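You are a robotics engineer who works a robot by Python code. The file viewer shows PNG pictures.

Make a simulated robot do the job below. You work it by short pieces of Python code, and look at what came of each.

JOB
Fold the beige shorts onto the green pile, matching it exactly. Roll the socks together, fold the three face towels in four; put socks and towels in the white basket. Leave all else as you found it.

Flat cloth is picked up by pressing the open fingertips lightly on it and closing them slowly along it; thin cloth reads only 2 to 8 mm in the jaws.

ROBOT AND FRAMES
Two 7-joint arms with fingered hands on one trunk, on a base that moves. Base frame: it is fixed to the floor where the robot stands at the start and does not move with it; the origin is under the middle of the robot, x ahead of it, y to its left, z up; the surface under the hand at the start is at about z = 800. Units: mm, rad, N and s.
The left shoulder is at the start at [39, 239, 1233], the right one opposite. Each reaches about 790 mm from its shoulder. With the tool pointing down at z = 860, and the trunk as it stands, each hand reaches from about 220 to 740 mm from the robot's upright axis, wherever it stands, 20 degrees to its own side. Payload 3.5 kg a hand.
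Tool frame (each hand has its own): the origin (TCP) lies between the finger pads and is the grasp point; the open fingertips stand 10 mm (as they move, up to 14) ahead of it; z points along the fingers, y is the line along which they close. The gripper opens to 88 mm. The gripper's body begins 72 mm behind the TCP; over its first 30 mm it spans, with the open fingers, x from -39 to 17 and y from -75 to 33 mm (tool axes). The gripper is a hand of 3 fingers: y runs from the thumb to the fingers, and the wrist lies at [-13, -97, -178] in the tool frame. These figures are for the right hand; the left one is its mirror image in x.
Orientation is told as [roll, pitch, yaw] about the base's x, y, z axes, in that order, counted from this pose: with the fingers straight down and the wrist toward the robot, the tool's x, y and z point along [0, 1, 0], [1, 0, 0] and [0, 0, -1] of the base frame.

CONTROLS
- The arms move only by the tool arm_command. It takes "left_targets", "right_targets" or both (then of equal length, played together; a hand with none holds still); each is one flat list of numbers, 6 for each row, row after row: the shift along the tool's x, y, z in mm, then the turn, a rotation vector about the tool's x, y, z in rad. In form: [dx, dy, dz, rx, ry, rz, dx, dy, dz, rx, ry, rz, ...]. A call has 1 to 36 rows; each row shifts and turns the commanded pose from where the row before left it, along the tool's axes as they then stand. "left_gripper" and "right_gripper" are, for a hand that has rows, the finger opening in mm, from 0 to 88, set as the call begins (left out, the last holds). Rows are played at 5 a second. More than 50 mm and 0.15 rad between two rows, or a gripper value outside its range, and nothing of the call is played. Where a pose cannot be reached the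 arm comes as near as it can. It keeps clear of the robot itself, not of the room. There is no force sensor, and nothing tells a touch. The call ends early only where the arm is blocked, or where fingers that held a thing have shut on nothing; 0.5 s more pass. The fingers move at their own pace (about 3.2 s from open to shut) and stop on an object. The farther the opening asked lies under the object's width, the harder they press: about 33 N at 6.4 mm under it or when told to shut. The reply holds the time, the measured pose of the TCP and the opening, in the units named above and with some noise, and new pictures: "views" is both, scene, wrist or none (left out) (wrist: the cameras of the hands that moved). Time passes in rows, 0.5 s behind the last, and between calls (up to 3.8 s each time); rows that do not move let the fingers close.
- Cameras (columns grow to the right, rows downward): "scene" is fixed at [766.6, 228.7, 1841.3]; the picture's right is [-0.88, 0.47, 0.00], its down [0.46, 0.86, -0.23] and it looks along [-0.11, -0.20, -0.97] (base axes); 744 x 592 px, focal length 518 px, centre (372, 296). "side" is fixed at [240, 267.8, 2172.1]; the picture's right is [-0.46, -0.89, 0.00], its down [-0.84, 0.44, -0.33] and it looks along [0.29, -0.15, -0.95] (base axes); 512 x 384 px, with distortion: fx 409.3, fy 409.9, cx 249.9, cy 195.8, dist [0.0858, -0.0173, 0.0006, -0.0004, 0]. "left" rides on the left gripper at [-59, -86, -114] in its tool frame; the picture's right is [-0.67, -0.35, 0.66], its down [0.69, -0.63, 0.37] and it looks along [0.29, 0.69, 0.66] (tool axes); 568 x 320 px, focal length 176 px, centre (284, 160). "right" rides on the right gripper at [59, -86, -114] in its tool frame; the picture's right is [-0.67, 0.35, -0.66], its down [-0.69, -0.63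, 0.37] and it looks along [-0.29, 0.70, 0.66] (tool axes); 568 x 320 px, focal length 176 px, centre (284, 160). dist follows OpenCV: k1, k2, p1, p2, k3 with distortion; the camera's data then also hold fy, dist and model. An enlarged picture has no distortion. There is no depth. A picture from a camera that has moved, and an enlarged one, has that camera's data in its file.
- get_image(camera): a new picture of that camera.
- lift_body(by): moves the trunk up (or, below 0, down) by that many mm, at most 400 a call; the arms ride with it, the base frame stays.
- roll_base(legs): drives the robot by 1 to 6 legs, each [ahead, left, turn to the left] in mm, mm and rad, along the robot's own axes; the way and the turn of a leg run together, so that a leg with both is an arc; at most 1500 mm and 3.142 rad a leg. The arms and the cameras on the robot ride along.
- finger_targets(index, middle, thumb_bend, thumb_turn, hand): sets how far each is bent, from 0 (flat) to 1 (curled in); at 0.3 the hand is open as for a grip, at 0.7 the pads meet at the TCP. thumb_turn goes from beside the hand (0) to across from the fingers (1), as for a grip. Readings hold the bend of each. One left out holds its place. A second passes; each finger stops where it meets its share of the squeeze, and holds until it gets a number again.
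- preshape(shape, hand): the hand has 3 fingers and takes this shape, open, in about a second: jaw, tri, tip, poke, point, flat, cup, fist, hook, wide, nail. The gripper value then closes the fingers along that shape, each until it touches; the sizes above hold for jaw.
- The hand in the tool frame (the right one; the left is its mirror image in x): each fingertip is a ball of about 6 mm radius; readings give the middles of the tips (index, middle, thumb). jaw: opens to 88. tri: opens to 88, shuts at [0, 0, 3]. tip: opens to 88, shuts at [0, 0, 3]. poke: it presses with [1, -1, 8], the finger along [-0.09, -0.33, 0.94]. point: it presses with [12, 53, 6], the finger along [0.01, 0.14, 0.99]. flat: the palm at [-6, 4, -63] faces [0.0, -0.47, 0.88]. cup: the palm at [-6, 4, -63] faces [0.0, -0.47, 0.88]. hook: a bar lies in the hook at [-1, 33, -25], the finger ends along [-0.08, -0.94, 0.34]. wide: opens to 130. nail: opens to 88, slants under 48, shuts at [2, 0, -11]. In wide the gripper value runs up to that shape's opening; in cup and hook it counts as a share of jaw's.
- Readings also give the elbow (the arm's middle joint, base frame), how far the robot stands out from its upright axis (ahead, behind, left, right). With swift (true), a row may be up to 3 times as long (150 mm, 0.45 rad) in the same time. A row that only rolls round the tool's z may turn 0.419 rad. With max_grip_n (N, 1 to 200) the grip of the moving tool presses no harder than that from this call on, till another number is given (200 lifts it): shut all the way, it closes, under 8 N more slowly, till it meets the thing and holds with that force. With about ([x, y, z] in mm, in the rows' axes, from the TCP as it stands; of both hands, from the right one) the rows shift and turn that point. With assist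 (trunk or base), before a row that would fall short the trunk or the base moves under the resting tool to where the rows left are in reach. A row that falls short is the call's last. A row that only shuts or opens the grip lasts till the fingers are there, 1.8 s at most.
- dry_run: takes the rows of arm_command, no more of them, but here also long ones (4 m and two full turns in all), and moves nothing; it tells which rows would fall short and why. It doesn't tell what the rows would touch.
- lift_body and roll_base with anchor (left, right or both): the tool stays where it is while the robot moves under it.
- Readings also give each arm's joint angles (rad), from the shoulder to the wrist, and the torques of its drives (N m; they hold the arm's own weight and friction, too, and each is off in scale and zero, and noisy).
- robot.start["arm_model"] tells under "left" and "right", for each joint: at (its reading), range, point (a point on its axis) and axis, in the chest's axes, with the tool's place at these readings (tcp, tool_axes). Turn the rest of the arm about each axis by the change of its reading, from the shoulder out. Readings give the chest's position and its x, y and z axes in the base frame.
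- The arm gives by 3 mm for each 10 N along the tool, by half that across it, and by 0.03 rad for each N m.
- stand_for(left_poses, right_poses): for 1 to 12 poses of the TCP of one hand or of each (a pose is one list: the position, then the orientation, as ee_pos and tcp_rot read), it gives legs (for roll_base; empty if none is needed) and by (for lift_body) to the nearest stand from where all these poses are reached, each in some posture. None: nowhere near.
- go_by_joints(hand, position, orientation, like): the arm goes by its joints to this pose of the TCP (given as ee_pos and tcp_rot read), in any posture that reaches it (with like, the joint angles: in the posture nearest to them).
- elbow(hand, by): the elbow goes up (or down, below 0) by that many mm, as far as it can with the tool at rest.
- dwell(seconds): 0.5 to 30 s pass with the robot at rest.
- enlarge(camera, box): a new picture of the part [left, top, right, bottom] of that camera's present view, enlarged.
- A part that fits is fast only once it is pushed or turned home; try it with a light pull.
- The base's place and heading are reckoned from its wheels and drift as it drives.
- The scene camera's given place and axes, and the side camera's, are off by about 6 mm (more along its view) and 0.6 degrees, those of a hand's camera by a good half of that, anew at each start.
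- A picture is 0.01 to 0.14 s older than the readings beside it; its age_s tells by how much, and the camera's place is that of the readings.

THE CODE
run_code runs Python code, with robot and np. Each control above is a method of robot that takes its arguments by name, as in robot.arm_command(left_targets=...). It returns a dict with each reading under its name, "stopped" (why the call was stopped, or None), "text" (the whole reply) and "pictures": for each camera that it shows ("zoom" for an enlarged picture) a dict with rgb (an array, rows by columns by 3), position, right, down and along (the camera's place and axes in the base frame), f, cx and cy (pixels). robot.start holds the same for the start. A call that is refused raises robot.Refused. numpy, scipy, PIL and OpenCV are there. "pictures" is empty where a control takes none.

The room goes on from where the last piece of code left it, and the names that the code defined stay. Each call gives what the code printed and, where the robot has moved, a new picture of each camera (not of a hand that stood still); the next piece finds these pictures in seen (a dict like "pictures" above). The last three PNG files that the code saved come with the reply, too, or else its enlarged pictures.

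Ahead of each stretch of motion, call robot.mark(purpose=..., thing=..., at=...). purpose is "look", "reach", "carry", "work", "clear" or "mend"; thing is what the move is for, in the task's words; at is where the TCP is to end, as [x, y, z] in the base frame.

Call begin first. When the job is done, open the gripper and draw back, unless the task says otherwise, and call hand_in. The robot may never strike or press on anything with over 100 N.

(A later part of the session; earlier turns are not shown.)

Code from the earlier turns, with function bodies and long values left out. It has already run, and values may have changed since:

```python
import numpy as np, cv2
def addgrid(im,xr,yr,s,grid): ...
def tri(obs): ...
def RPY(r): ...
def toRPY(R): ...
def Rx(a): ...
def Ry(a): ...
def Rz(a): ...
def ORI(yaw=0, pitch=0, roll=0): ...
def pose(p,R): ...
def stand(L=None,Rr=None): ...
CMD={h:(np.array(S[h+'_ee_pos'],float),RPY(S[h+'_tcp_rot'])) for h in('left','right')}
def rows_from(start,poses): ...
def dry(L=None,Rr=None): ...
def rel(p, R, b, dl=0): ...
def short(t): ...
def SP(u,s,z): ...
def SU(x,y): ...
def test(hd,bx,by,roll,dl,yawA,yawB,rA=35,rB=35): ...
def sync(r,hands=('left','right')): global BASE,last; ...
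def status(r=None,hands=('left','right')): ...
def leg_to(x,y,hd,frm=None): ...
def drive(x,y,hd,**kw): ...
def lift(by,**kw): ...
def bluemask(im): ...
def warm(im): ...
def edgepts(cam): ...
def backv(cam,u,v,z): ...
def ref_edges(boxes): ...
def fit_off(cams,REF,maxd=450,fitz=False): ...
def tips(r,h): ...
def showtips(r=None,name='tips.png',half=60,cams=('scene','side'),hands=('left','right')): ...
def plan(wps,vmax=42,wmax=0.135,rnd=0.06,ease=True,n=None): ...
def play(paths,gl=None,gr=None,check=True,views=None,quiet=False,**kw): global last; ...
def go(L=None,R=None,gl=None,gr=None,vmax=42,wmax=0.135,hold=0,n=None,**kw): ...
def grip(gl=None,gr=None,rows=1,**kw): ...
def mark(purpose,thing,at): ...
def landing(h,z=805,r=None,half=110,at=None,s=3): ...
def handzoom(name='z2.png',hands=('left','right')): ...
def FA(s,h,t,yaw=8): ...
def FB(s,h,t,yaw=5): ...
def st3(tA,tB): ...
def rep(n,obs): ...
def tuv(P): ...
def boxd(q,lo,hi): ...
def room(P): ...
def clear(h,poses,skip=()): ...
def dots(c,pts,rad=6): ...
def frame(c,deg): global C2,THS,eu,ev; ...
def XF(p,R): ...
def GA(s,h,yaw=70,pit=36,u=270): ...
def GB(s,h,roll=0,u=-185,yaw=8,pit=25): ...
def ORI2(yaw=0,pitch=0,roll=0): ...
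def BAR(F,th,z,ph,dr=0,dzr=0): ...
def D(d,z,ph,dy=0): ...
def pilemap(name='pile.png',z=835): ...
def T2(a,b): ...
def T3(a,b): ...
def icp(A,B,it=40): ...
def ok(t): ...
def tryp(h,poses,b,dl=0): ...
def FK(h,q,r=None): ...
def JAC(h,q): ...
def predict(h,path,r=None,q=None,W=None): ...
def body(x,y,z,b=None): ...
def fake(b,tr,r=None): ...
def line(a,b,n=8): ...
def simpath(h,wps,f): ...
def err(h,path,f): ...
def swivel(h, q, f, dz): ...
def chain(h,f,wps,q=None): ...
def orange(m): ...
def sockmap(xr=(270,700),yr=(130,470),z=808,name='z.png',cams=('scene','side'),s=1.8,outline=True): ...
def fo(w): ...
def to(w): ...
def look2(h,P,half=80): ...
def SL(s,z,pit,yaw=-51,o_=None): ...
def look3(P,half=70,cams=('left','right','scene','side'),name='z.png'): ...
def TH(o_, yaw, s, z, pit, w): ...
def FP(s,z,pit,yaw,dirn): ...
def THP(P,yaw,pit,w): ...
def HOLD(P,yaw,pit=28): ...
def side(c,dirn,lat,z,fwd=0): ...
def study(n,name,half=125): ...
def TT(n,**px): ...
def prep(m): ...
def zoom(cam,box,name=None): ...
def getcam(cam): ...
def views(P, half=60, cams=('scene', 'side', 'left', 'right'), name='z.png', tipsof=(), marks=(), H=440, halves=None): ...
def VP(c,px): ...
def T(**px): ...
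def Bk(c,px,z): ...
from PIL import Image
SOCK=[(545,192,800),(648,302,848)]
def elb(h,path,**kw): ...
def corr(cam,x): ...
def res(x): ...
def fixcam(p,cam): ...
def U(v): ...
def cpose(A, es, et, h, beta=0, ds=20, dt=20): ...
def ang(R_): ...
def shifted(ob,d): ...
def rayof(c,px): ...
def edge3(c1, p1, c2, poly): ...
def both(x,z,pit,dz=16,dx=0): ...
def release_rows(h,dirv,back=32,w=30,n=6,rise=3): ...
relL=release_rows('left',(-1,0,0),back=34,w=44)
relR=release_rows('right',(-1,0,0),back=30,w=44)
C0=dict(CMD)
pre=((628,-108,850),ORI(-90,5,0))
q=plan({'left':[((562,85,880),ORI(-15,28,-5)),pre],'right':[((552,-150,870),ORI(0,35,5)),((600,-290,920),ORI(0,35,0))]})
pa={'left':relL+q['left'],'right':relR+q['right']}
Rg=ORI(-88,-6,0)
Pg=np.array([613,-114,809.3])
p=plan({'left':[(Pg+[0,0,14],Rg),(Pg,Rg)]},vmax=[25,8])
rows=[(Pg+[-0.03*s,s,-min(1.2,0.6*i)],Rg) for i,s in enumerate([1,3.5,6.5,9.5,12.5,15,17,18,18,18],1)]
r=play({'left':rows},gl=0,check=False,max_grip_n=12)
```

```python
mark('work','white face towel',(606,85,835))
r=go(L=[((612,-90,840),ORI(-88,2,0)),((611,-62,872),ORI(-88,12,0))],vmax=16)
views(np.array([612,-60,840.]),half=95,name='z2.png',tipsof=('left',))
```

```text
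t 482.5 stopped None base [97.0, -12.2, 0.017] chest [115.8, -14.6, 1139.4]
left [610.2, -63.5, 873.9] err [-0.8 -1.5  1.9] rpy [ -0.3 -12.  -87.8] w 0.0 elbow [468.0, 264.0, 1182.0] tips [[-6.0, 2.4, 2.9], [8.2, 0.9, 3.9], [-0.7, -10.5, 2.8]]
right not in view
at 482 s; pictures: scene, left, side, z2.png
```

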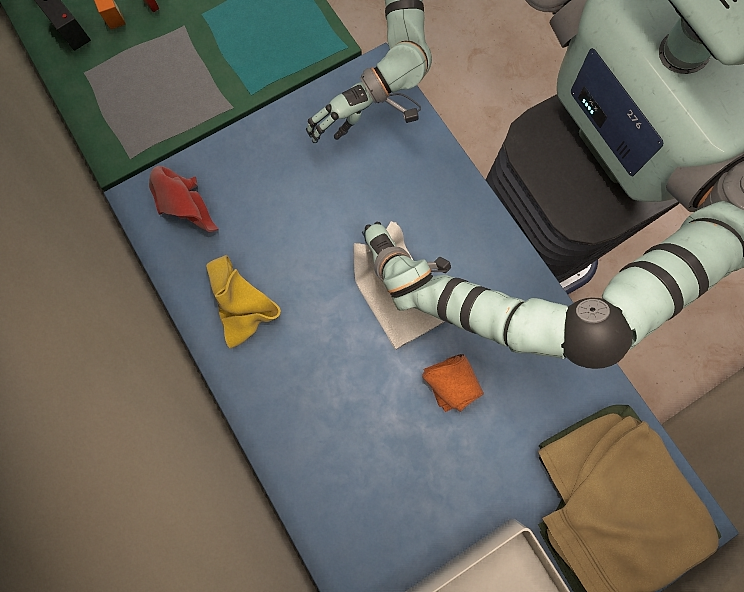

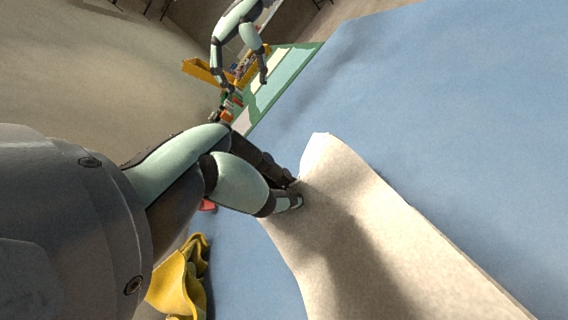

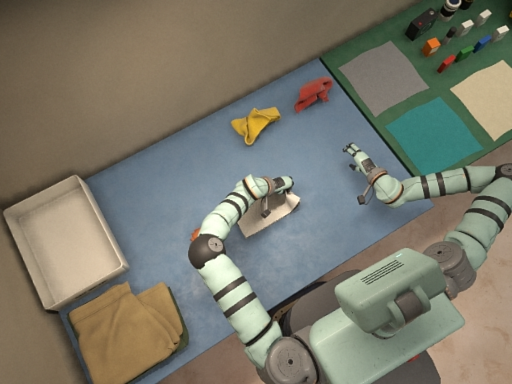

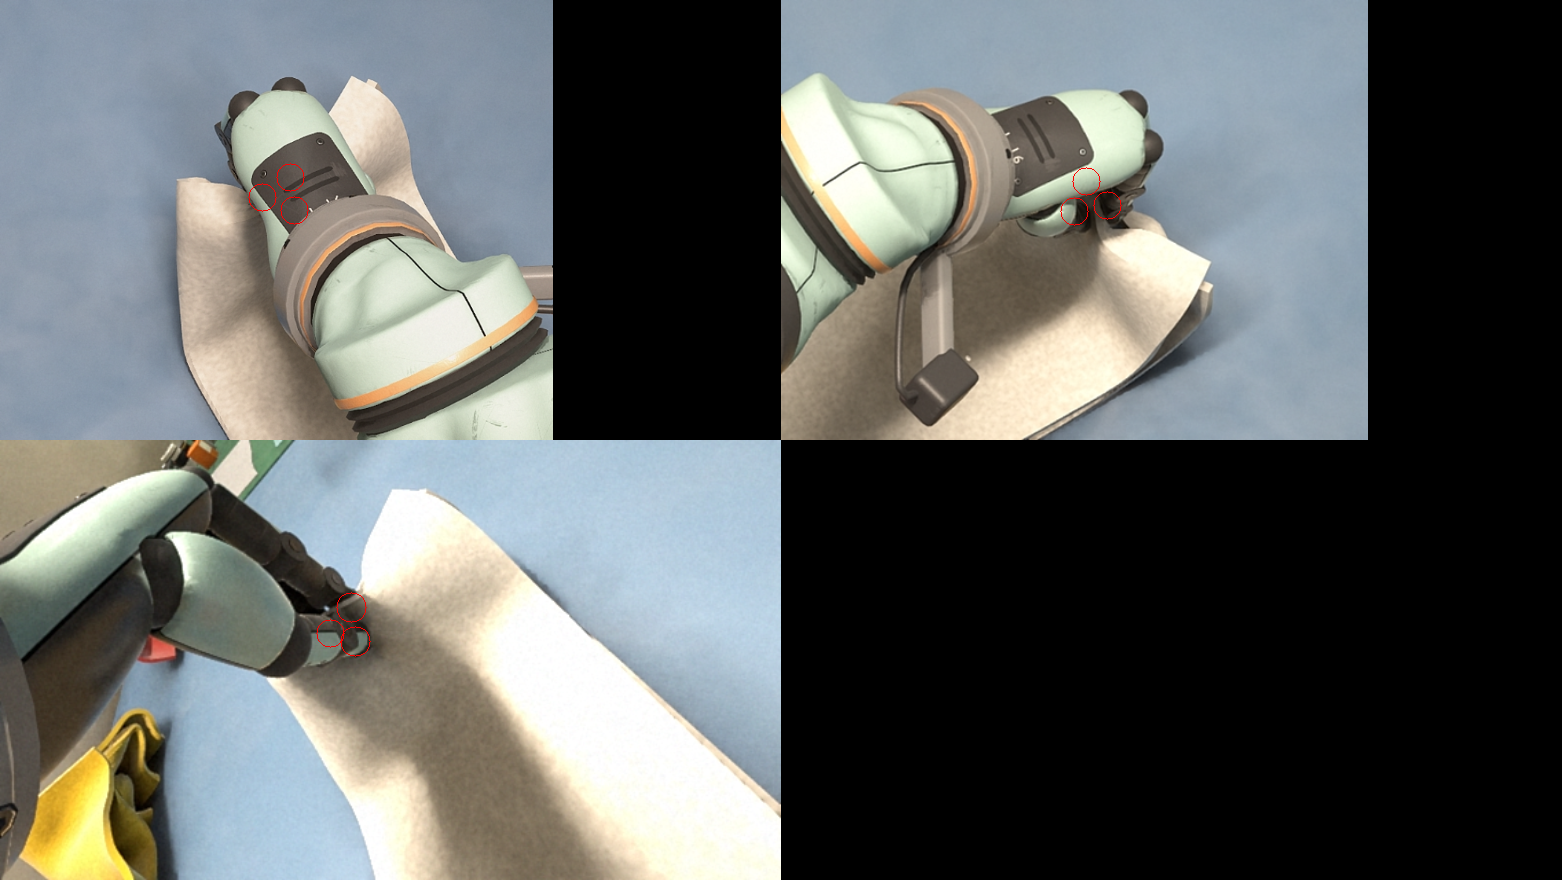

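```python
z=zoom('right',[0,20,200,200]); Image.fromarray(z['rgb']).resize((z['rgb'].shape[1]*2,z['rgb'].shape[0]*2)).save('z.png')
print(T(scene=(352,76),side=(1210,263),left=(392,491)),T(scene=(372,81),side=(1209,286)),T(scene=(178,180),left=(270,680)))
```

```text
(array([561.3, -90.5, 882. ]), [0.6, 2.0, 1.4]) (array([553.2, -87.7, 871.7]), [0.5, 0.5]) (array([652.6, -77.8, 872.8]), [10.9, 10.9])
at 482 s; pictures: z.png
```

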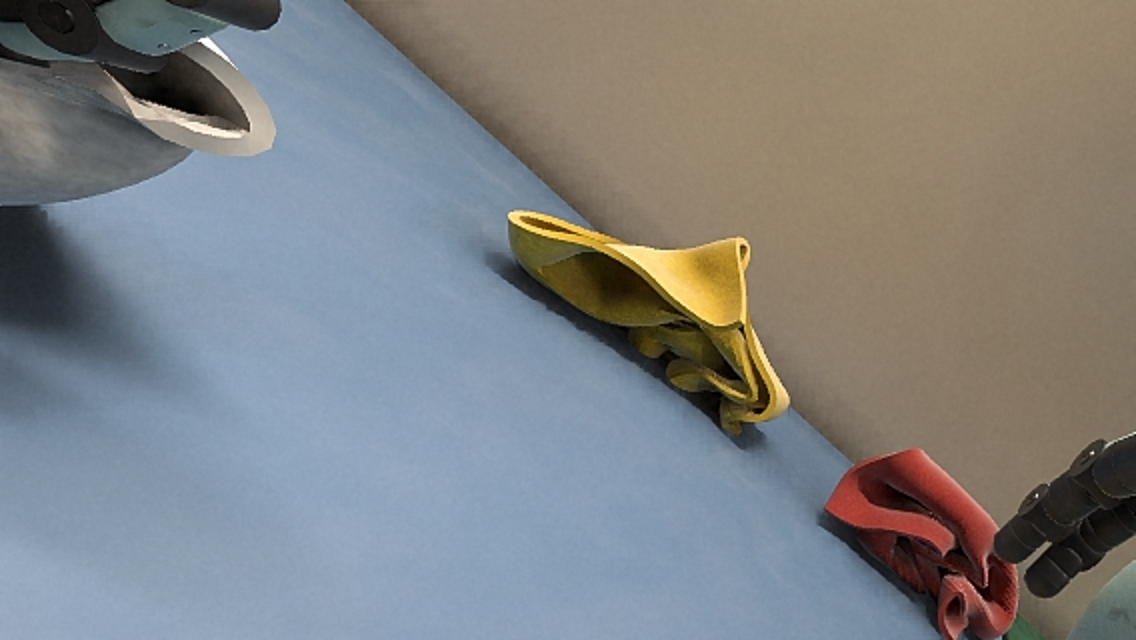

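```python
p=plan({'left':[((609,-10,890),ORI(-88,24,0)),((607,45,878),ORI(-88,33,0)),((606,72,852),ORI(-88,38,0))]},vmax=22)
print(elb('left',p['left']),[boxd(P+R_@np.array([0,-75,-85]),*SOCK).round() for P,R_ in p['left']])
r=play(p)
views(np.array([608,60,830.]),half=105,name='z2.png',tipsof=('left',))
```

```text
('elbow end', [404.0, 399.0, 1071.0], 'q', [1.23, 0.93, -1.5, 1.36, -0.25, 0.93, 0.89], 'min clear', [('sock', (30, 8, 'w')), ('table', (78, 8, 'w'))]) [np.float64(182.0), np.float64(165.0), np.float64(144.0), np.float64(123.0), np.float64(99.0), np.float64(76.0), np.float64(51.0), np.float64(32.0), np.float64(26.0)]
t 485.3 stopped None base [97.0, -12.2, 0.017] chest [115.6, -13.6, 1139.4]
left [603.9, 70.3, 853.8] err [-2.1 -1.7  1.8] rpy [ -0.1 -38.  -87.4] w 0.0 elbow [400.0, 404.0, 1073.9] tips [[-6.0, 2.4, 2.9], [8.2, 0.9, 3.9], [-0.7, -10.5, 2.8]]
right not in view
at 485 s; pictures: scene, left, side, z2.png
```

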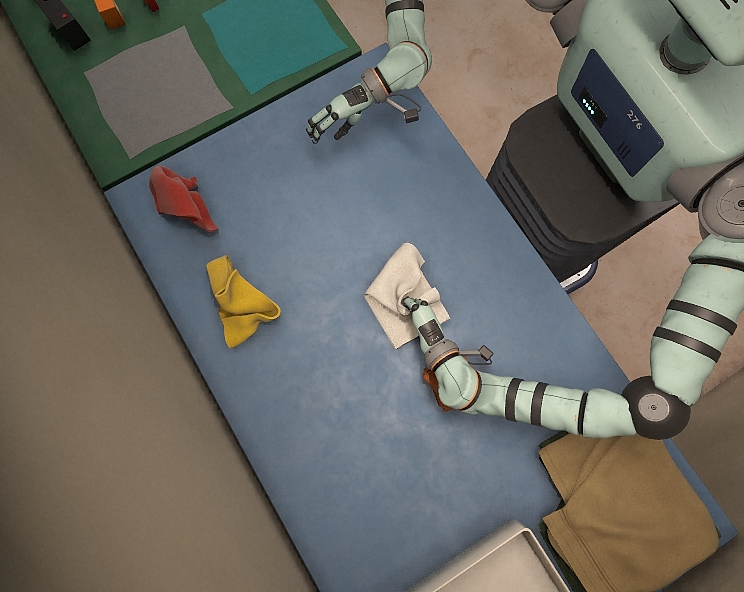

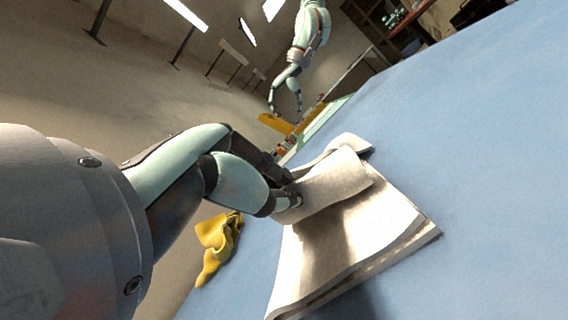

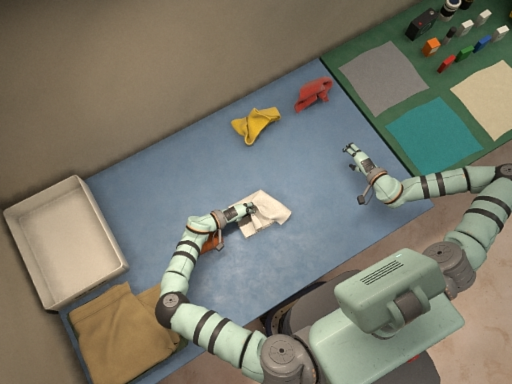

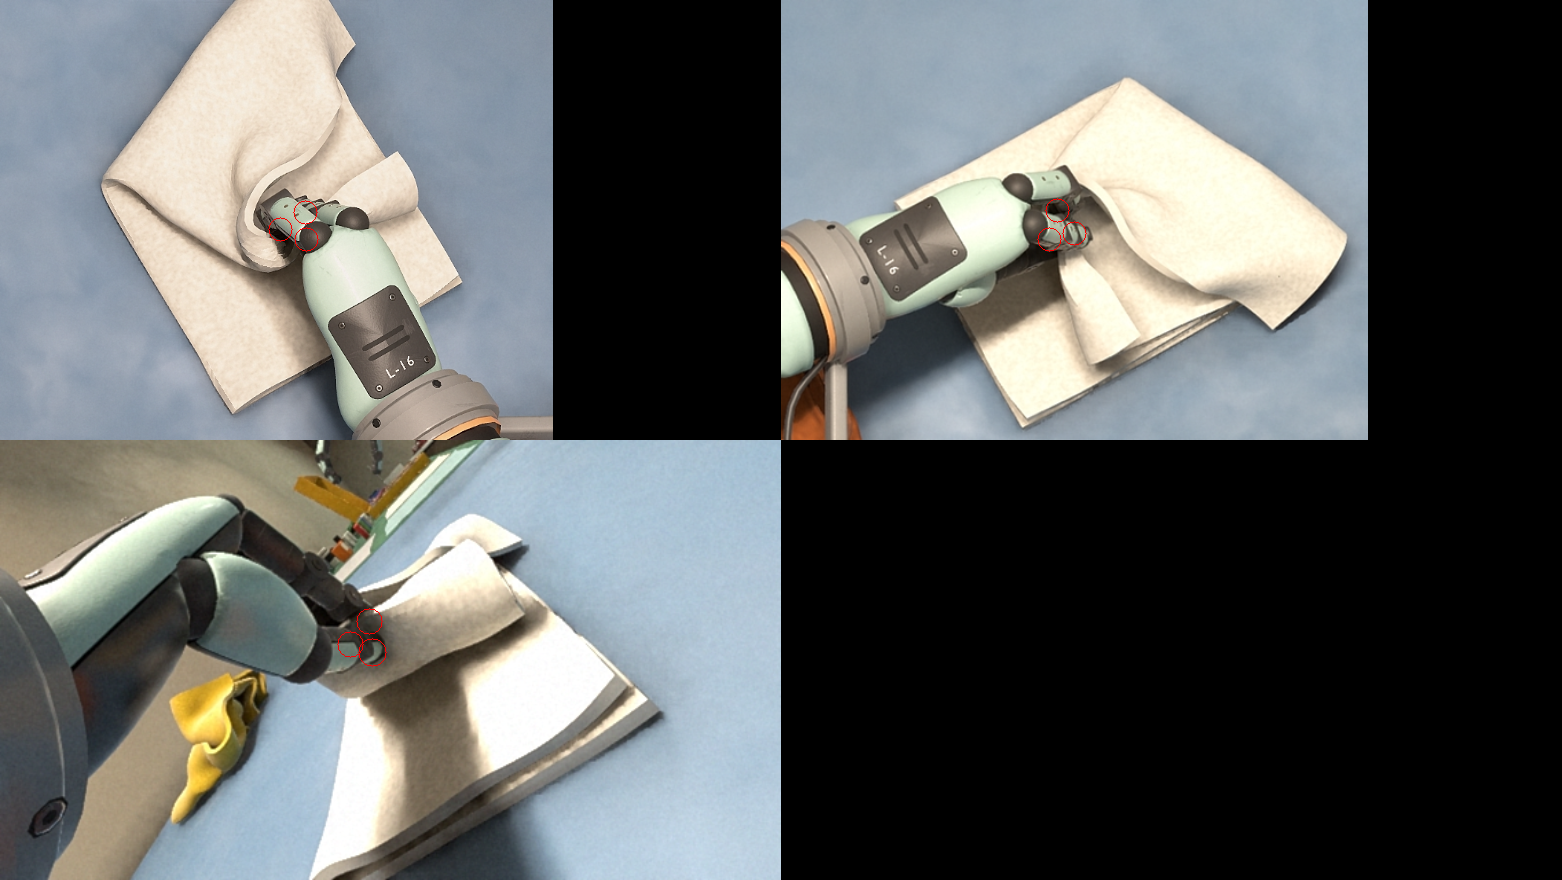

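```python
views(np.array([585,0,825.]),half=85,name='z2.png',tipsof=('left',))
sockmap((500,720),(-110,160),z=815,outline=False,s=2.6)
```

```text
right not in view
at 485 s; pictures: z2.png, z.png
```

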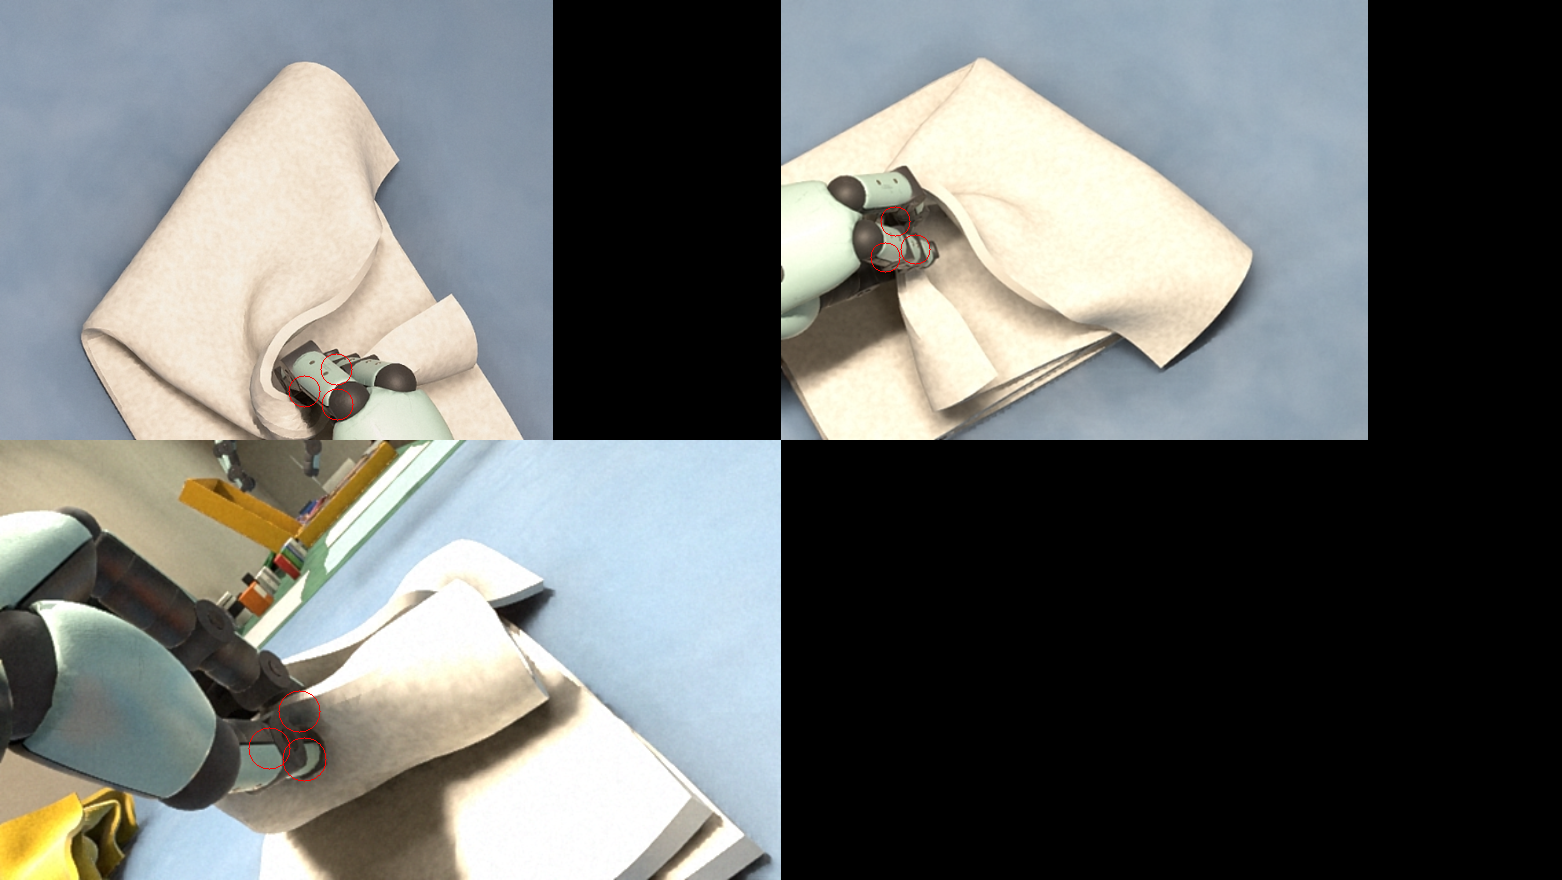

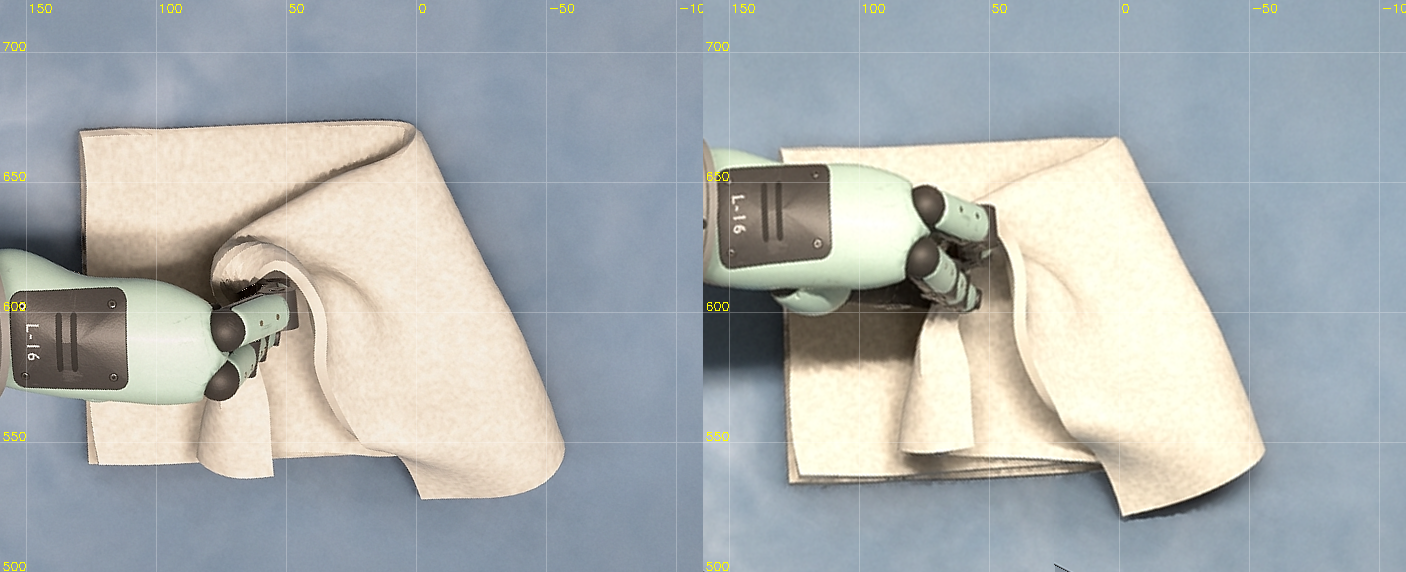

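```python
print('corner',T(scene=(398,159),side=(1163,367),left=(543,582)))
sidepoly=[(1163,367),(1195,342),(1225,312),(1245,280),(1252,255)]
for px in ((385,135),(368,106),(348,82),(325,67),(303,62)): print('side edge',edge3('scene',px,'side',sidepoly))
endpoly=[(1163,367),(1120,335),(1085,325),(1045,305),(1000,275),(975,245),(955,215),(925,190)]
for px in ((378,200),(380,240),(360,280),(320,312),(280,340)): print('end edge',edge3('scene',px,'side',endpoly))
print('inner corner',T(scene=(452,295),side=(997,377)),'curl',T(scene=(476,365),side=(940,409),left=(548,698)))
```

```text
corner (array([525.3,  -4.2, 808. ]), [1.3, 2.1, 1.1])
side edge (array([525.8, -15.6, 805.9]), 0.2)
side edge (array([527.8, -27.4, 814.2]), 0.1)
side edge (array([531.6, -38.1, 821.3]), 0.0)
side edge (array([537.1, -47.1, 823.8]), 0.1)
side edge (array([543.6, -53.4, 823.1]), 0.0)
end edge (array([543. ,   7.6, 812.5]), 0.1)
end edge (array([555.4,  26.8, 835.9]), 0.1)
end edge (array([571.8,  38.8, 845.2]), 0.0)
end edge (array([586.8,  38.2, 821.2]), 0.0)
end edge (array([602.9,  37.4, 803.3]), 0.0)
inner corner (array([542.7,  59.9, 839.5]), [0.5, 0.5]) curl (array([545.8,  84.3, 822.3]), [1.6, 1.1, 1.8])
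at 485 s; pictures: none, as the robot has not moved
```

```python
yw=18; dv=Rz(yw)@np.array([1.,0,0]); Tb=np.array([543,-33,810.])
st=THP(Tb-dv*27+[1,0,-1],yw,44,30)
a=THP(Tb-dv*50+[0,-25,28],yw,42,30)
p=plan({'right':[a,st]},vmax=[42,18])
print(len(p['right']),elb('right',p['right']),clear('right',p['right']))
mark('mend','outer layer of the white face towel',THP(Tb,yw,44,8)[0])
r=play(p,gr=30)
print(tips(r,'right').round(1))
views(np.array([538,-33,818.]),half=50,name='z2.png',tipsof=('right',),marks=[Tb])
```

```text
11 ('elbow end', [360.0, -390.0, 946.0], 'q', [0.81, 0.69, -1.48, 2.11, -0.28, -1.59, 2.14], 'min clear', [('table', (32, 10, 'w')), ('table2', (114, 7, 'elbow'))]) (27, 10, 'cam', 'table')
t 488.4 stopped None base [97.0, -12.2, 0.017] chest [115.9, -12.7, 1138.7]
right [531.2, -37.3, 828.5] err [-0.3 -0.2  2.2] rpy [  0.  -43.9  17.9] w 29.2 elbow [360.0, -391.0, 947.0] tips [[5.5, 21.1, 4.3], [-8.8, 20.8, 3.0], [0.1, -22.4, 3.1]]
[[546.8 -26.5 840. ]
 [550.2 -40.4 840.8]
 [517.9 -41.5 810.7]]
at 488 s; pictures: scene, right, side, z2.png
```

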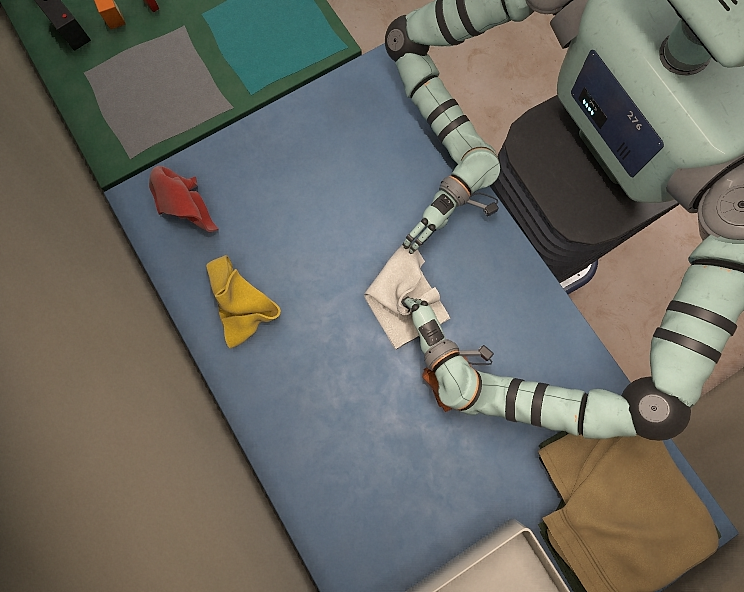

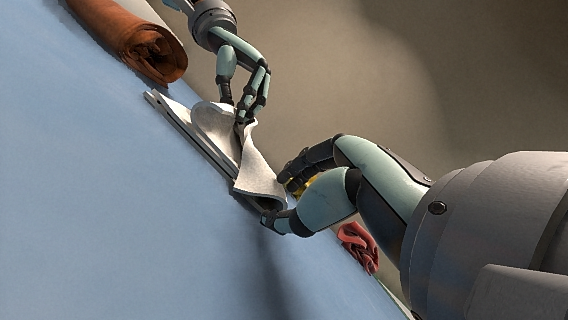

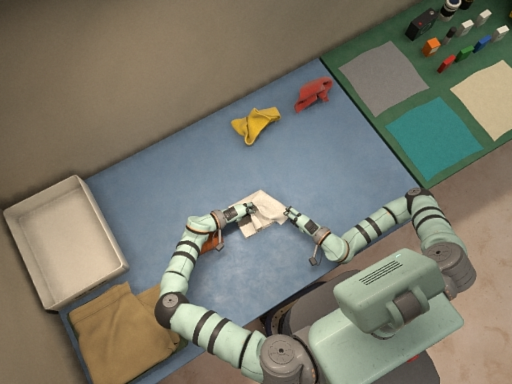

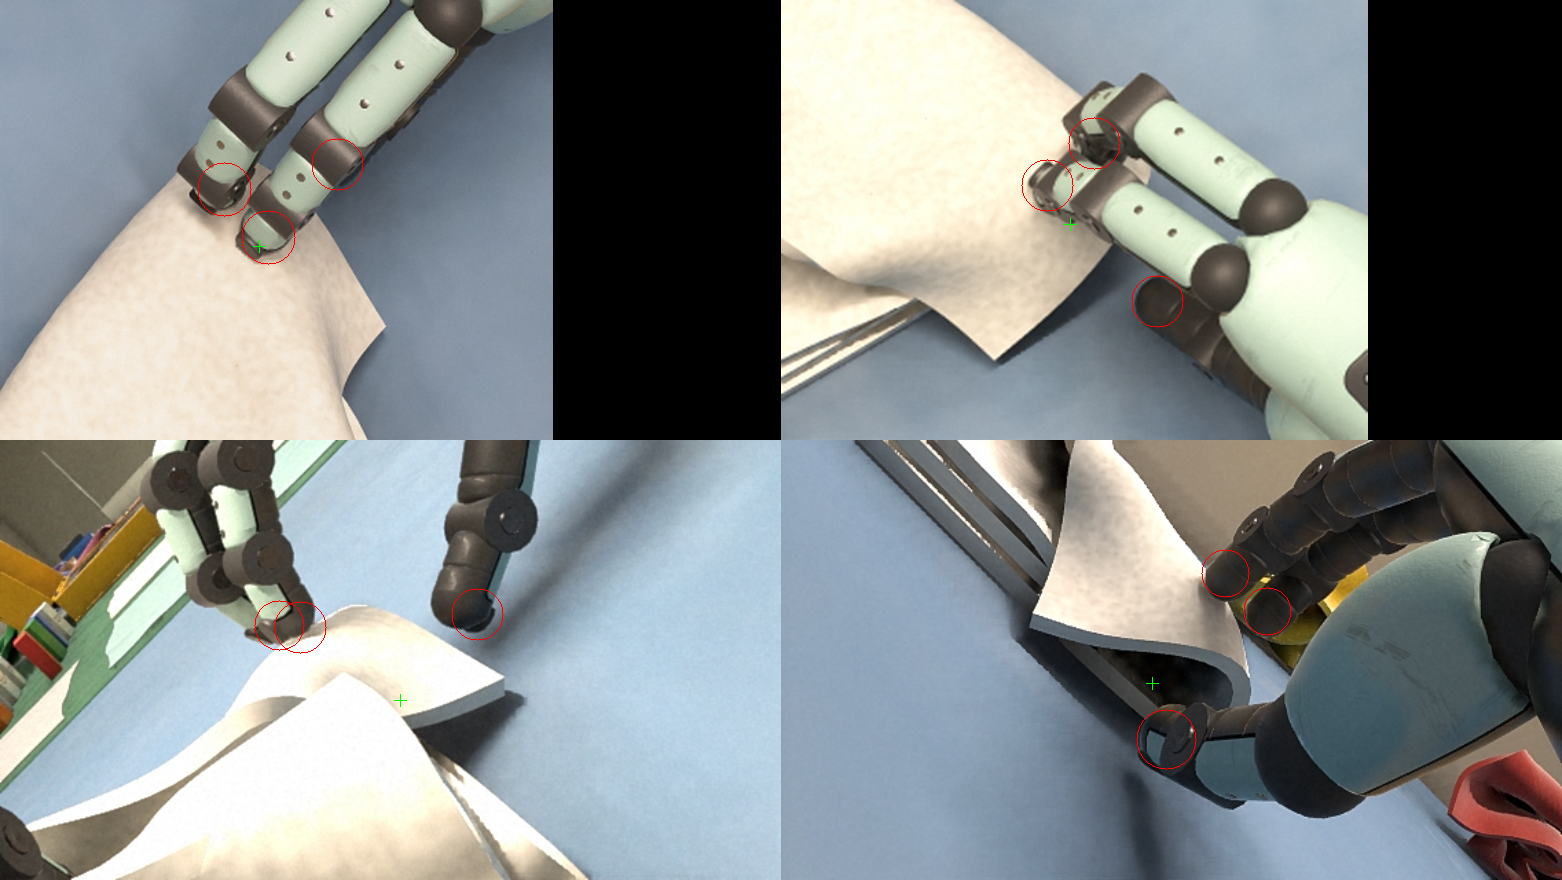

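```python
Tc=np.array([545,-31.5,809.3])
rows=plan({'right':[THP(Tc,yw,44,30)]},vmax=11)['right']
r=play({'right':rows},quiet=True)
rows=[THP(Tc+[0,0,min(3,0.7*i)],yw,44,w) for i,w in enumerate([27,21,15,9,5,4,4,4])]
r=play({'right':rows},gr=0,check=False,max_grip_n=12)
print(tips(r,'right').round(1))
views(np.array([545,-25,822.]),half=55,name='z2.png',tipsof=('right',))
```

```text
t 491.6 stopped None base [97.0, -12.2, 0.017] chest [116.2, -12.7, 1138.3]
right [549.1, -29.6, 823.1] err [-0.2  0.5  2.5] rpy [  0.  -43.9  17.9] w 0.0 elbow [369.0, -382.0, 949.0] tips [[5.2, 1.5, 2.5], [-9.0, 4.1, 3.6], [0.2, -9.0, 3.1]]
[[550.2 -23.8 822.3]
 [557.1 -36.5 823.3]
 [544.9 -30.7 814.6]]
at 492 s; pictures: scene, right, side, z2.png
```

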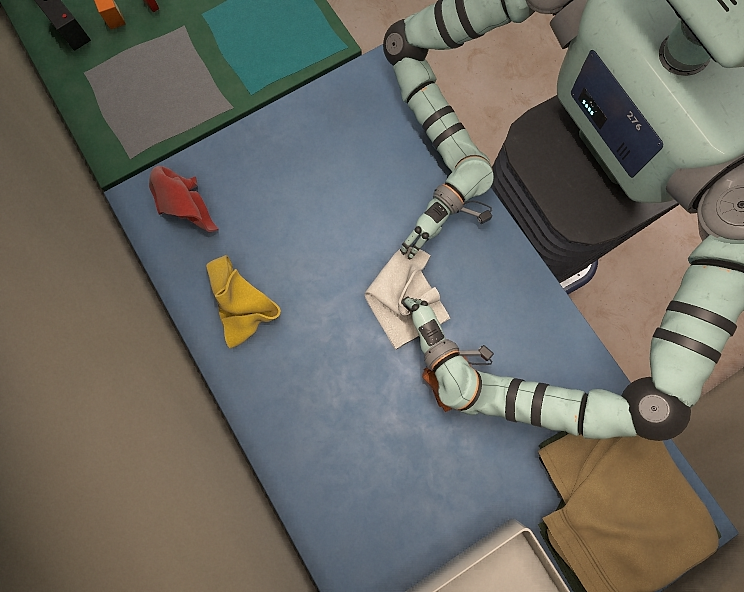

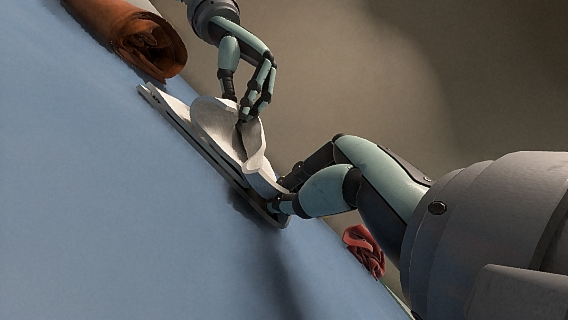

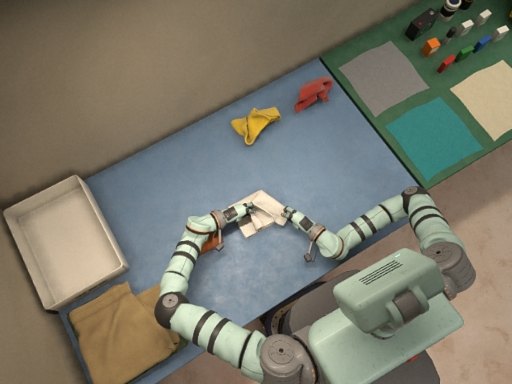

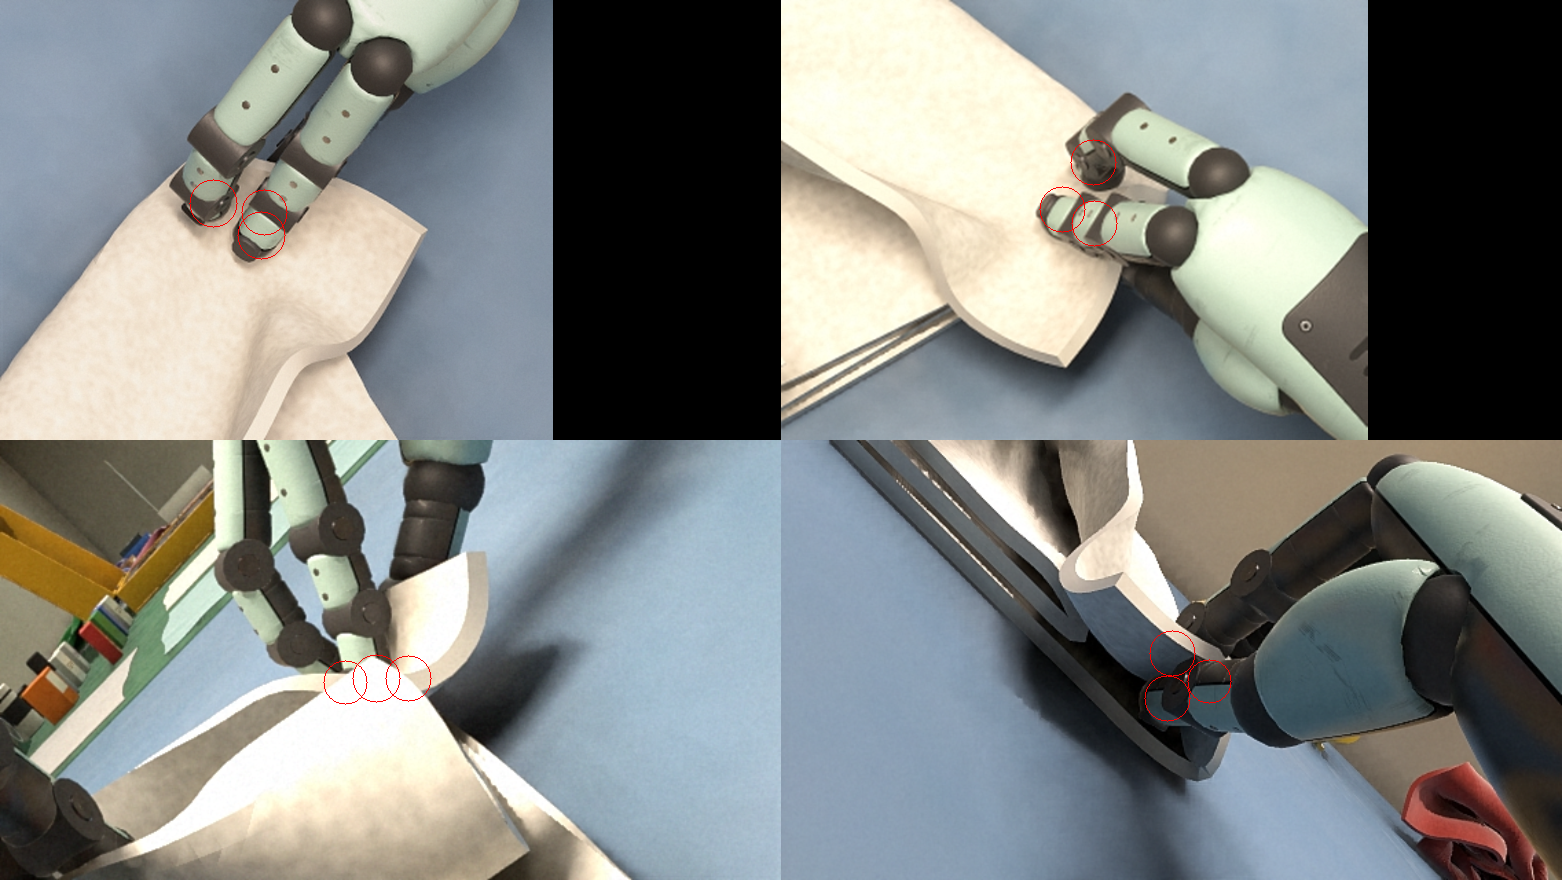

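```python
p=plan({'left':[((606,85,848),ORI(-88,33,0)),((606,95,824),ORI(-88,28,0))],'right':[((556,-15,865),ORI(12,42,0)),((560,30,880),ORI(4,40,0))]},vmax=16)
print(elb('left',p['left']),elb('right',p['right']))
mark('work','white face towel',(604,93,826))
r=play(p)
views(np.array([600,65,835.]),half=90,name='z2.png')
```

```text
('elbow end', [410.0, 400.0, 1086.0], 'q', [1.3, 0.94, -1.61, 1.37, -0.33, 0.85, 0.99], 'min clear', [('sock', (30, 0, 'w')), ('table', (78, 0, 'w'))]) ('elbow end', [370.0, -280.0, 910.0], 'q', [0.83, 0.3, -1.22, 1.98, 0.04, -1.97, 1.99], 'min clear', [('table', (30, 0, 'w')), ('table2', (123, 0, 'elbow'))])
t 493.9 stopped None base [97.0, -12.2, 0.017] chest [115.9, -12.2, 1138.9]
left [604.0, 94.0, 826.3] err [-2.  -1.   2.3] rpy [ -0.3 -28.3 -87.7] w 0.0 elbow [406.0, 403.0, 1090.0] tips [[-6.0, 2.4, 2.9], [9.1, 0.4, 4.0], [-0.7, -10.5, 2.8]]
right [559.3, 30.2, 882.3] err [-0.7  0.2  2.3] rpy [  0.  -40.3   4.1] w 0.0 elbow [369.1, -280.0, 911.0] tips [[7.1, 1.6, 2.2], [-8.4, 1.8, 3.8], [0.8, -8.9, 3.3]]
at 494 s; pictures: scene, right, left, side, z2.png
```

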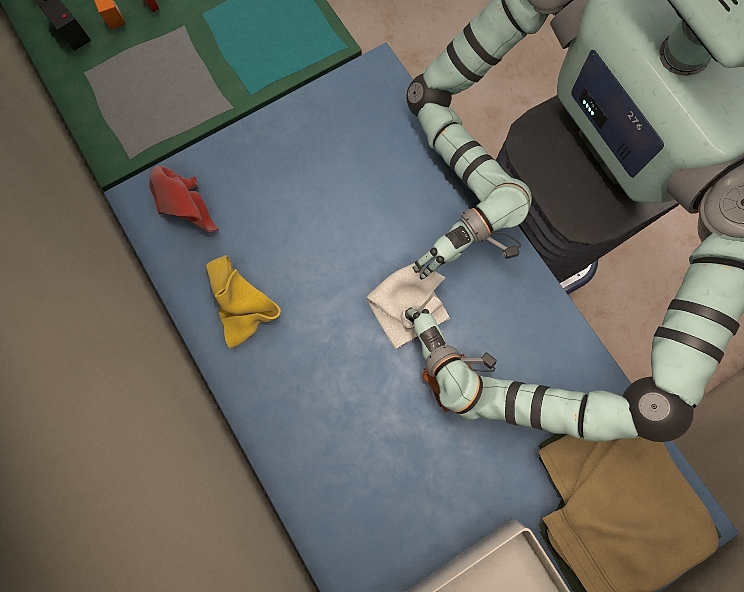

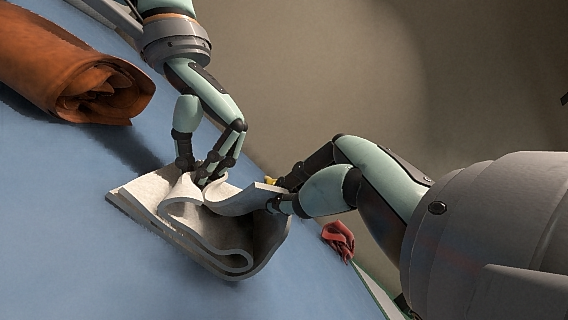

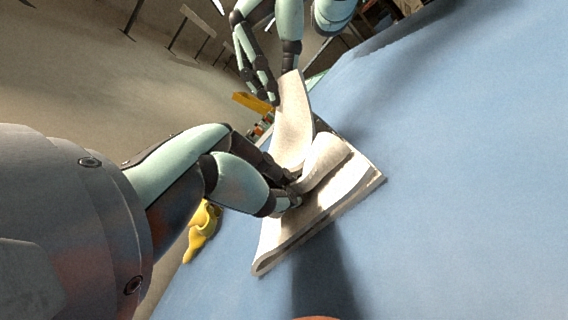

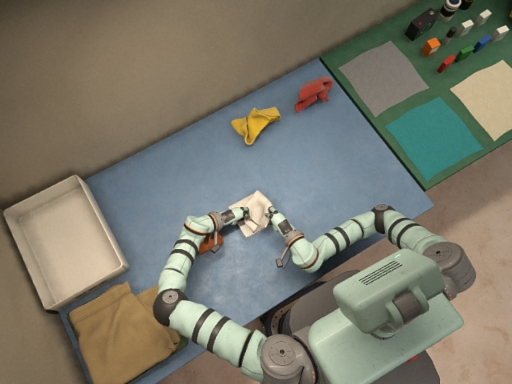

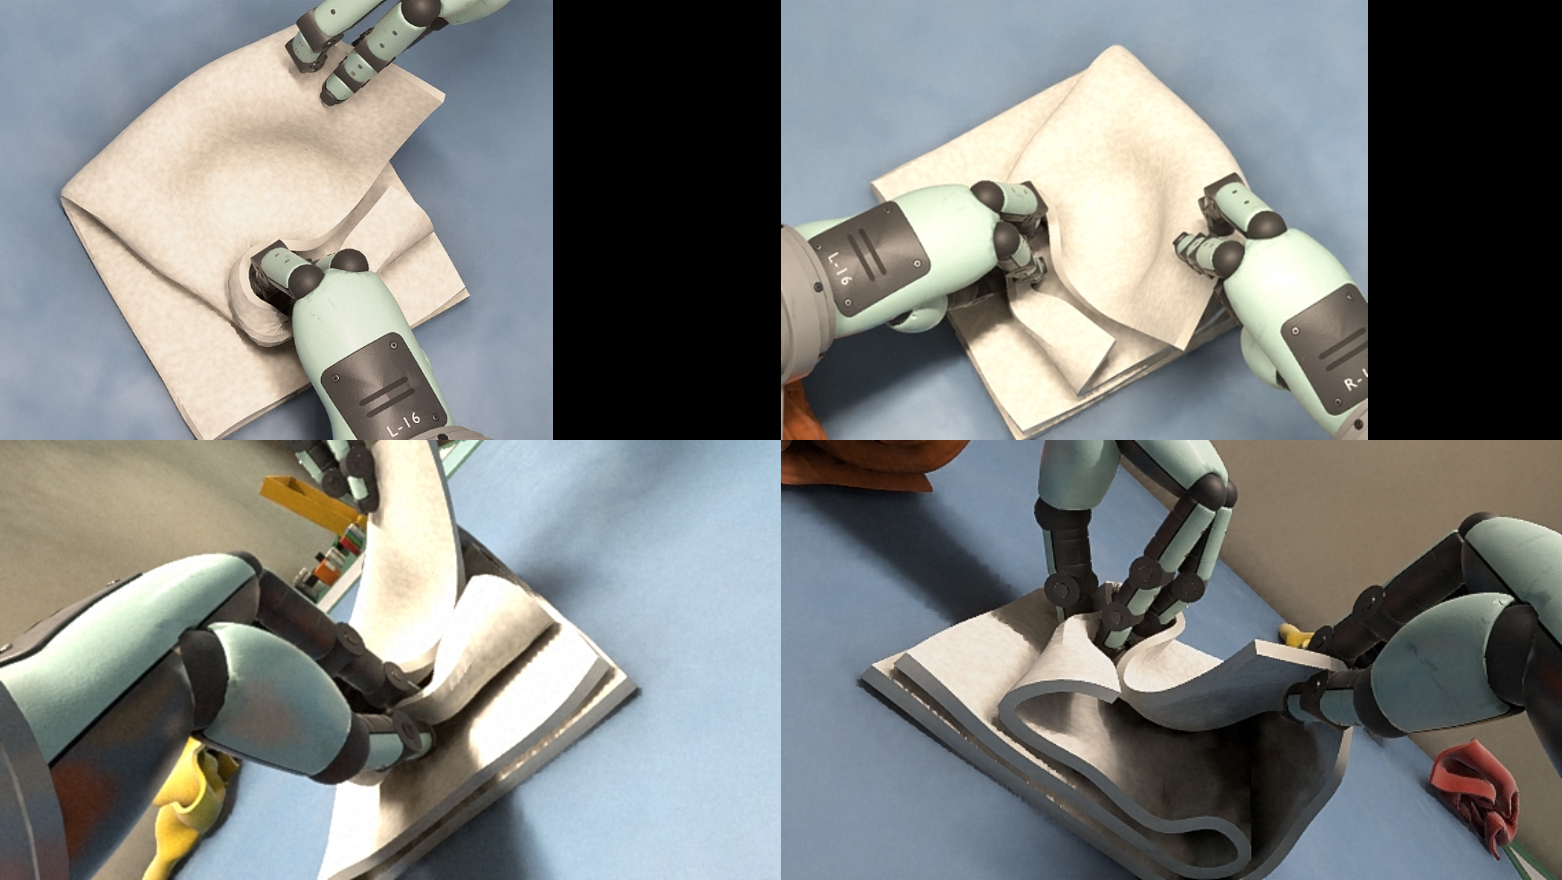

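```python
rel=release_rows('left',(0,1,0),back=56,w=26,n=7,rise=4)
print(np.round([a[0] for a in rel]))
rel+= [((604,156,848),ORI(-88,22,0)),((604,164,872),ORI(-88,16,0))]
print(elb('left',rel),[boxd(P+R_@np.array([0,-75,-85]),*SOCK).round() for P,R_ in rel])
mark('clear','white face towel',(604,164,872))
r=play({'left':rel},gl=26)
views(np.array([600,70,830.]),half=90,name='z2.png')
```

```text
[[606.  99. 826.]
 [606. 105. 829.]
 [606. 109. 830.]
 [606. 115. 832.]
 [606. 123. 832.]
 [606. 133. 832.]
 [606. 143. 832.]]
('elbow end', [394.0, 428.0, 1160.0], 'q', [1.53, 1.13, -1.78, 1.51, -0.49, 0.88, 1.2], 'min clear', [('sock', (35, 0, 'w')), ('table', (83, 0, 'w'))]) [np.float64(18.0), np.float64(21.0), np.float64(22.0), np.float64(24.0), np.float64(24.0), np.float64(24.0), np.float64(24.0), np.float64(51.0), np.float64(85.0)]
t 496.7 stopped None base [97.0, -12.2, 0.017] chest [115.9, -12.0, 1138.9]
left [601.5, 161.8, 874.1] err [-2.5 -2.2  2.1] rpy [  0.  -16.1 -87.6] w 27.5 elbow [390.0, 430.0, 1163.0] tips [[-5.5, 19.0, 3.6], [9.0, 18.5, 3.6], [0.4, -19.5, 2.2]]
at 497 s; pictures: scene, left, side, z2.png
```

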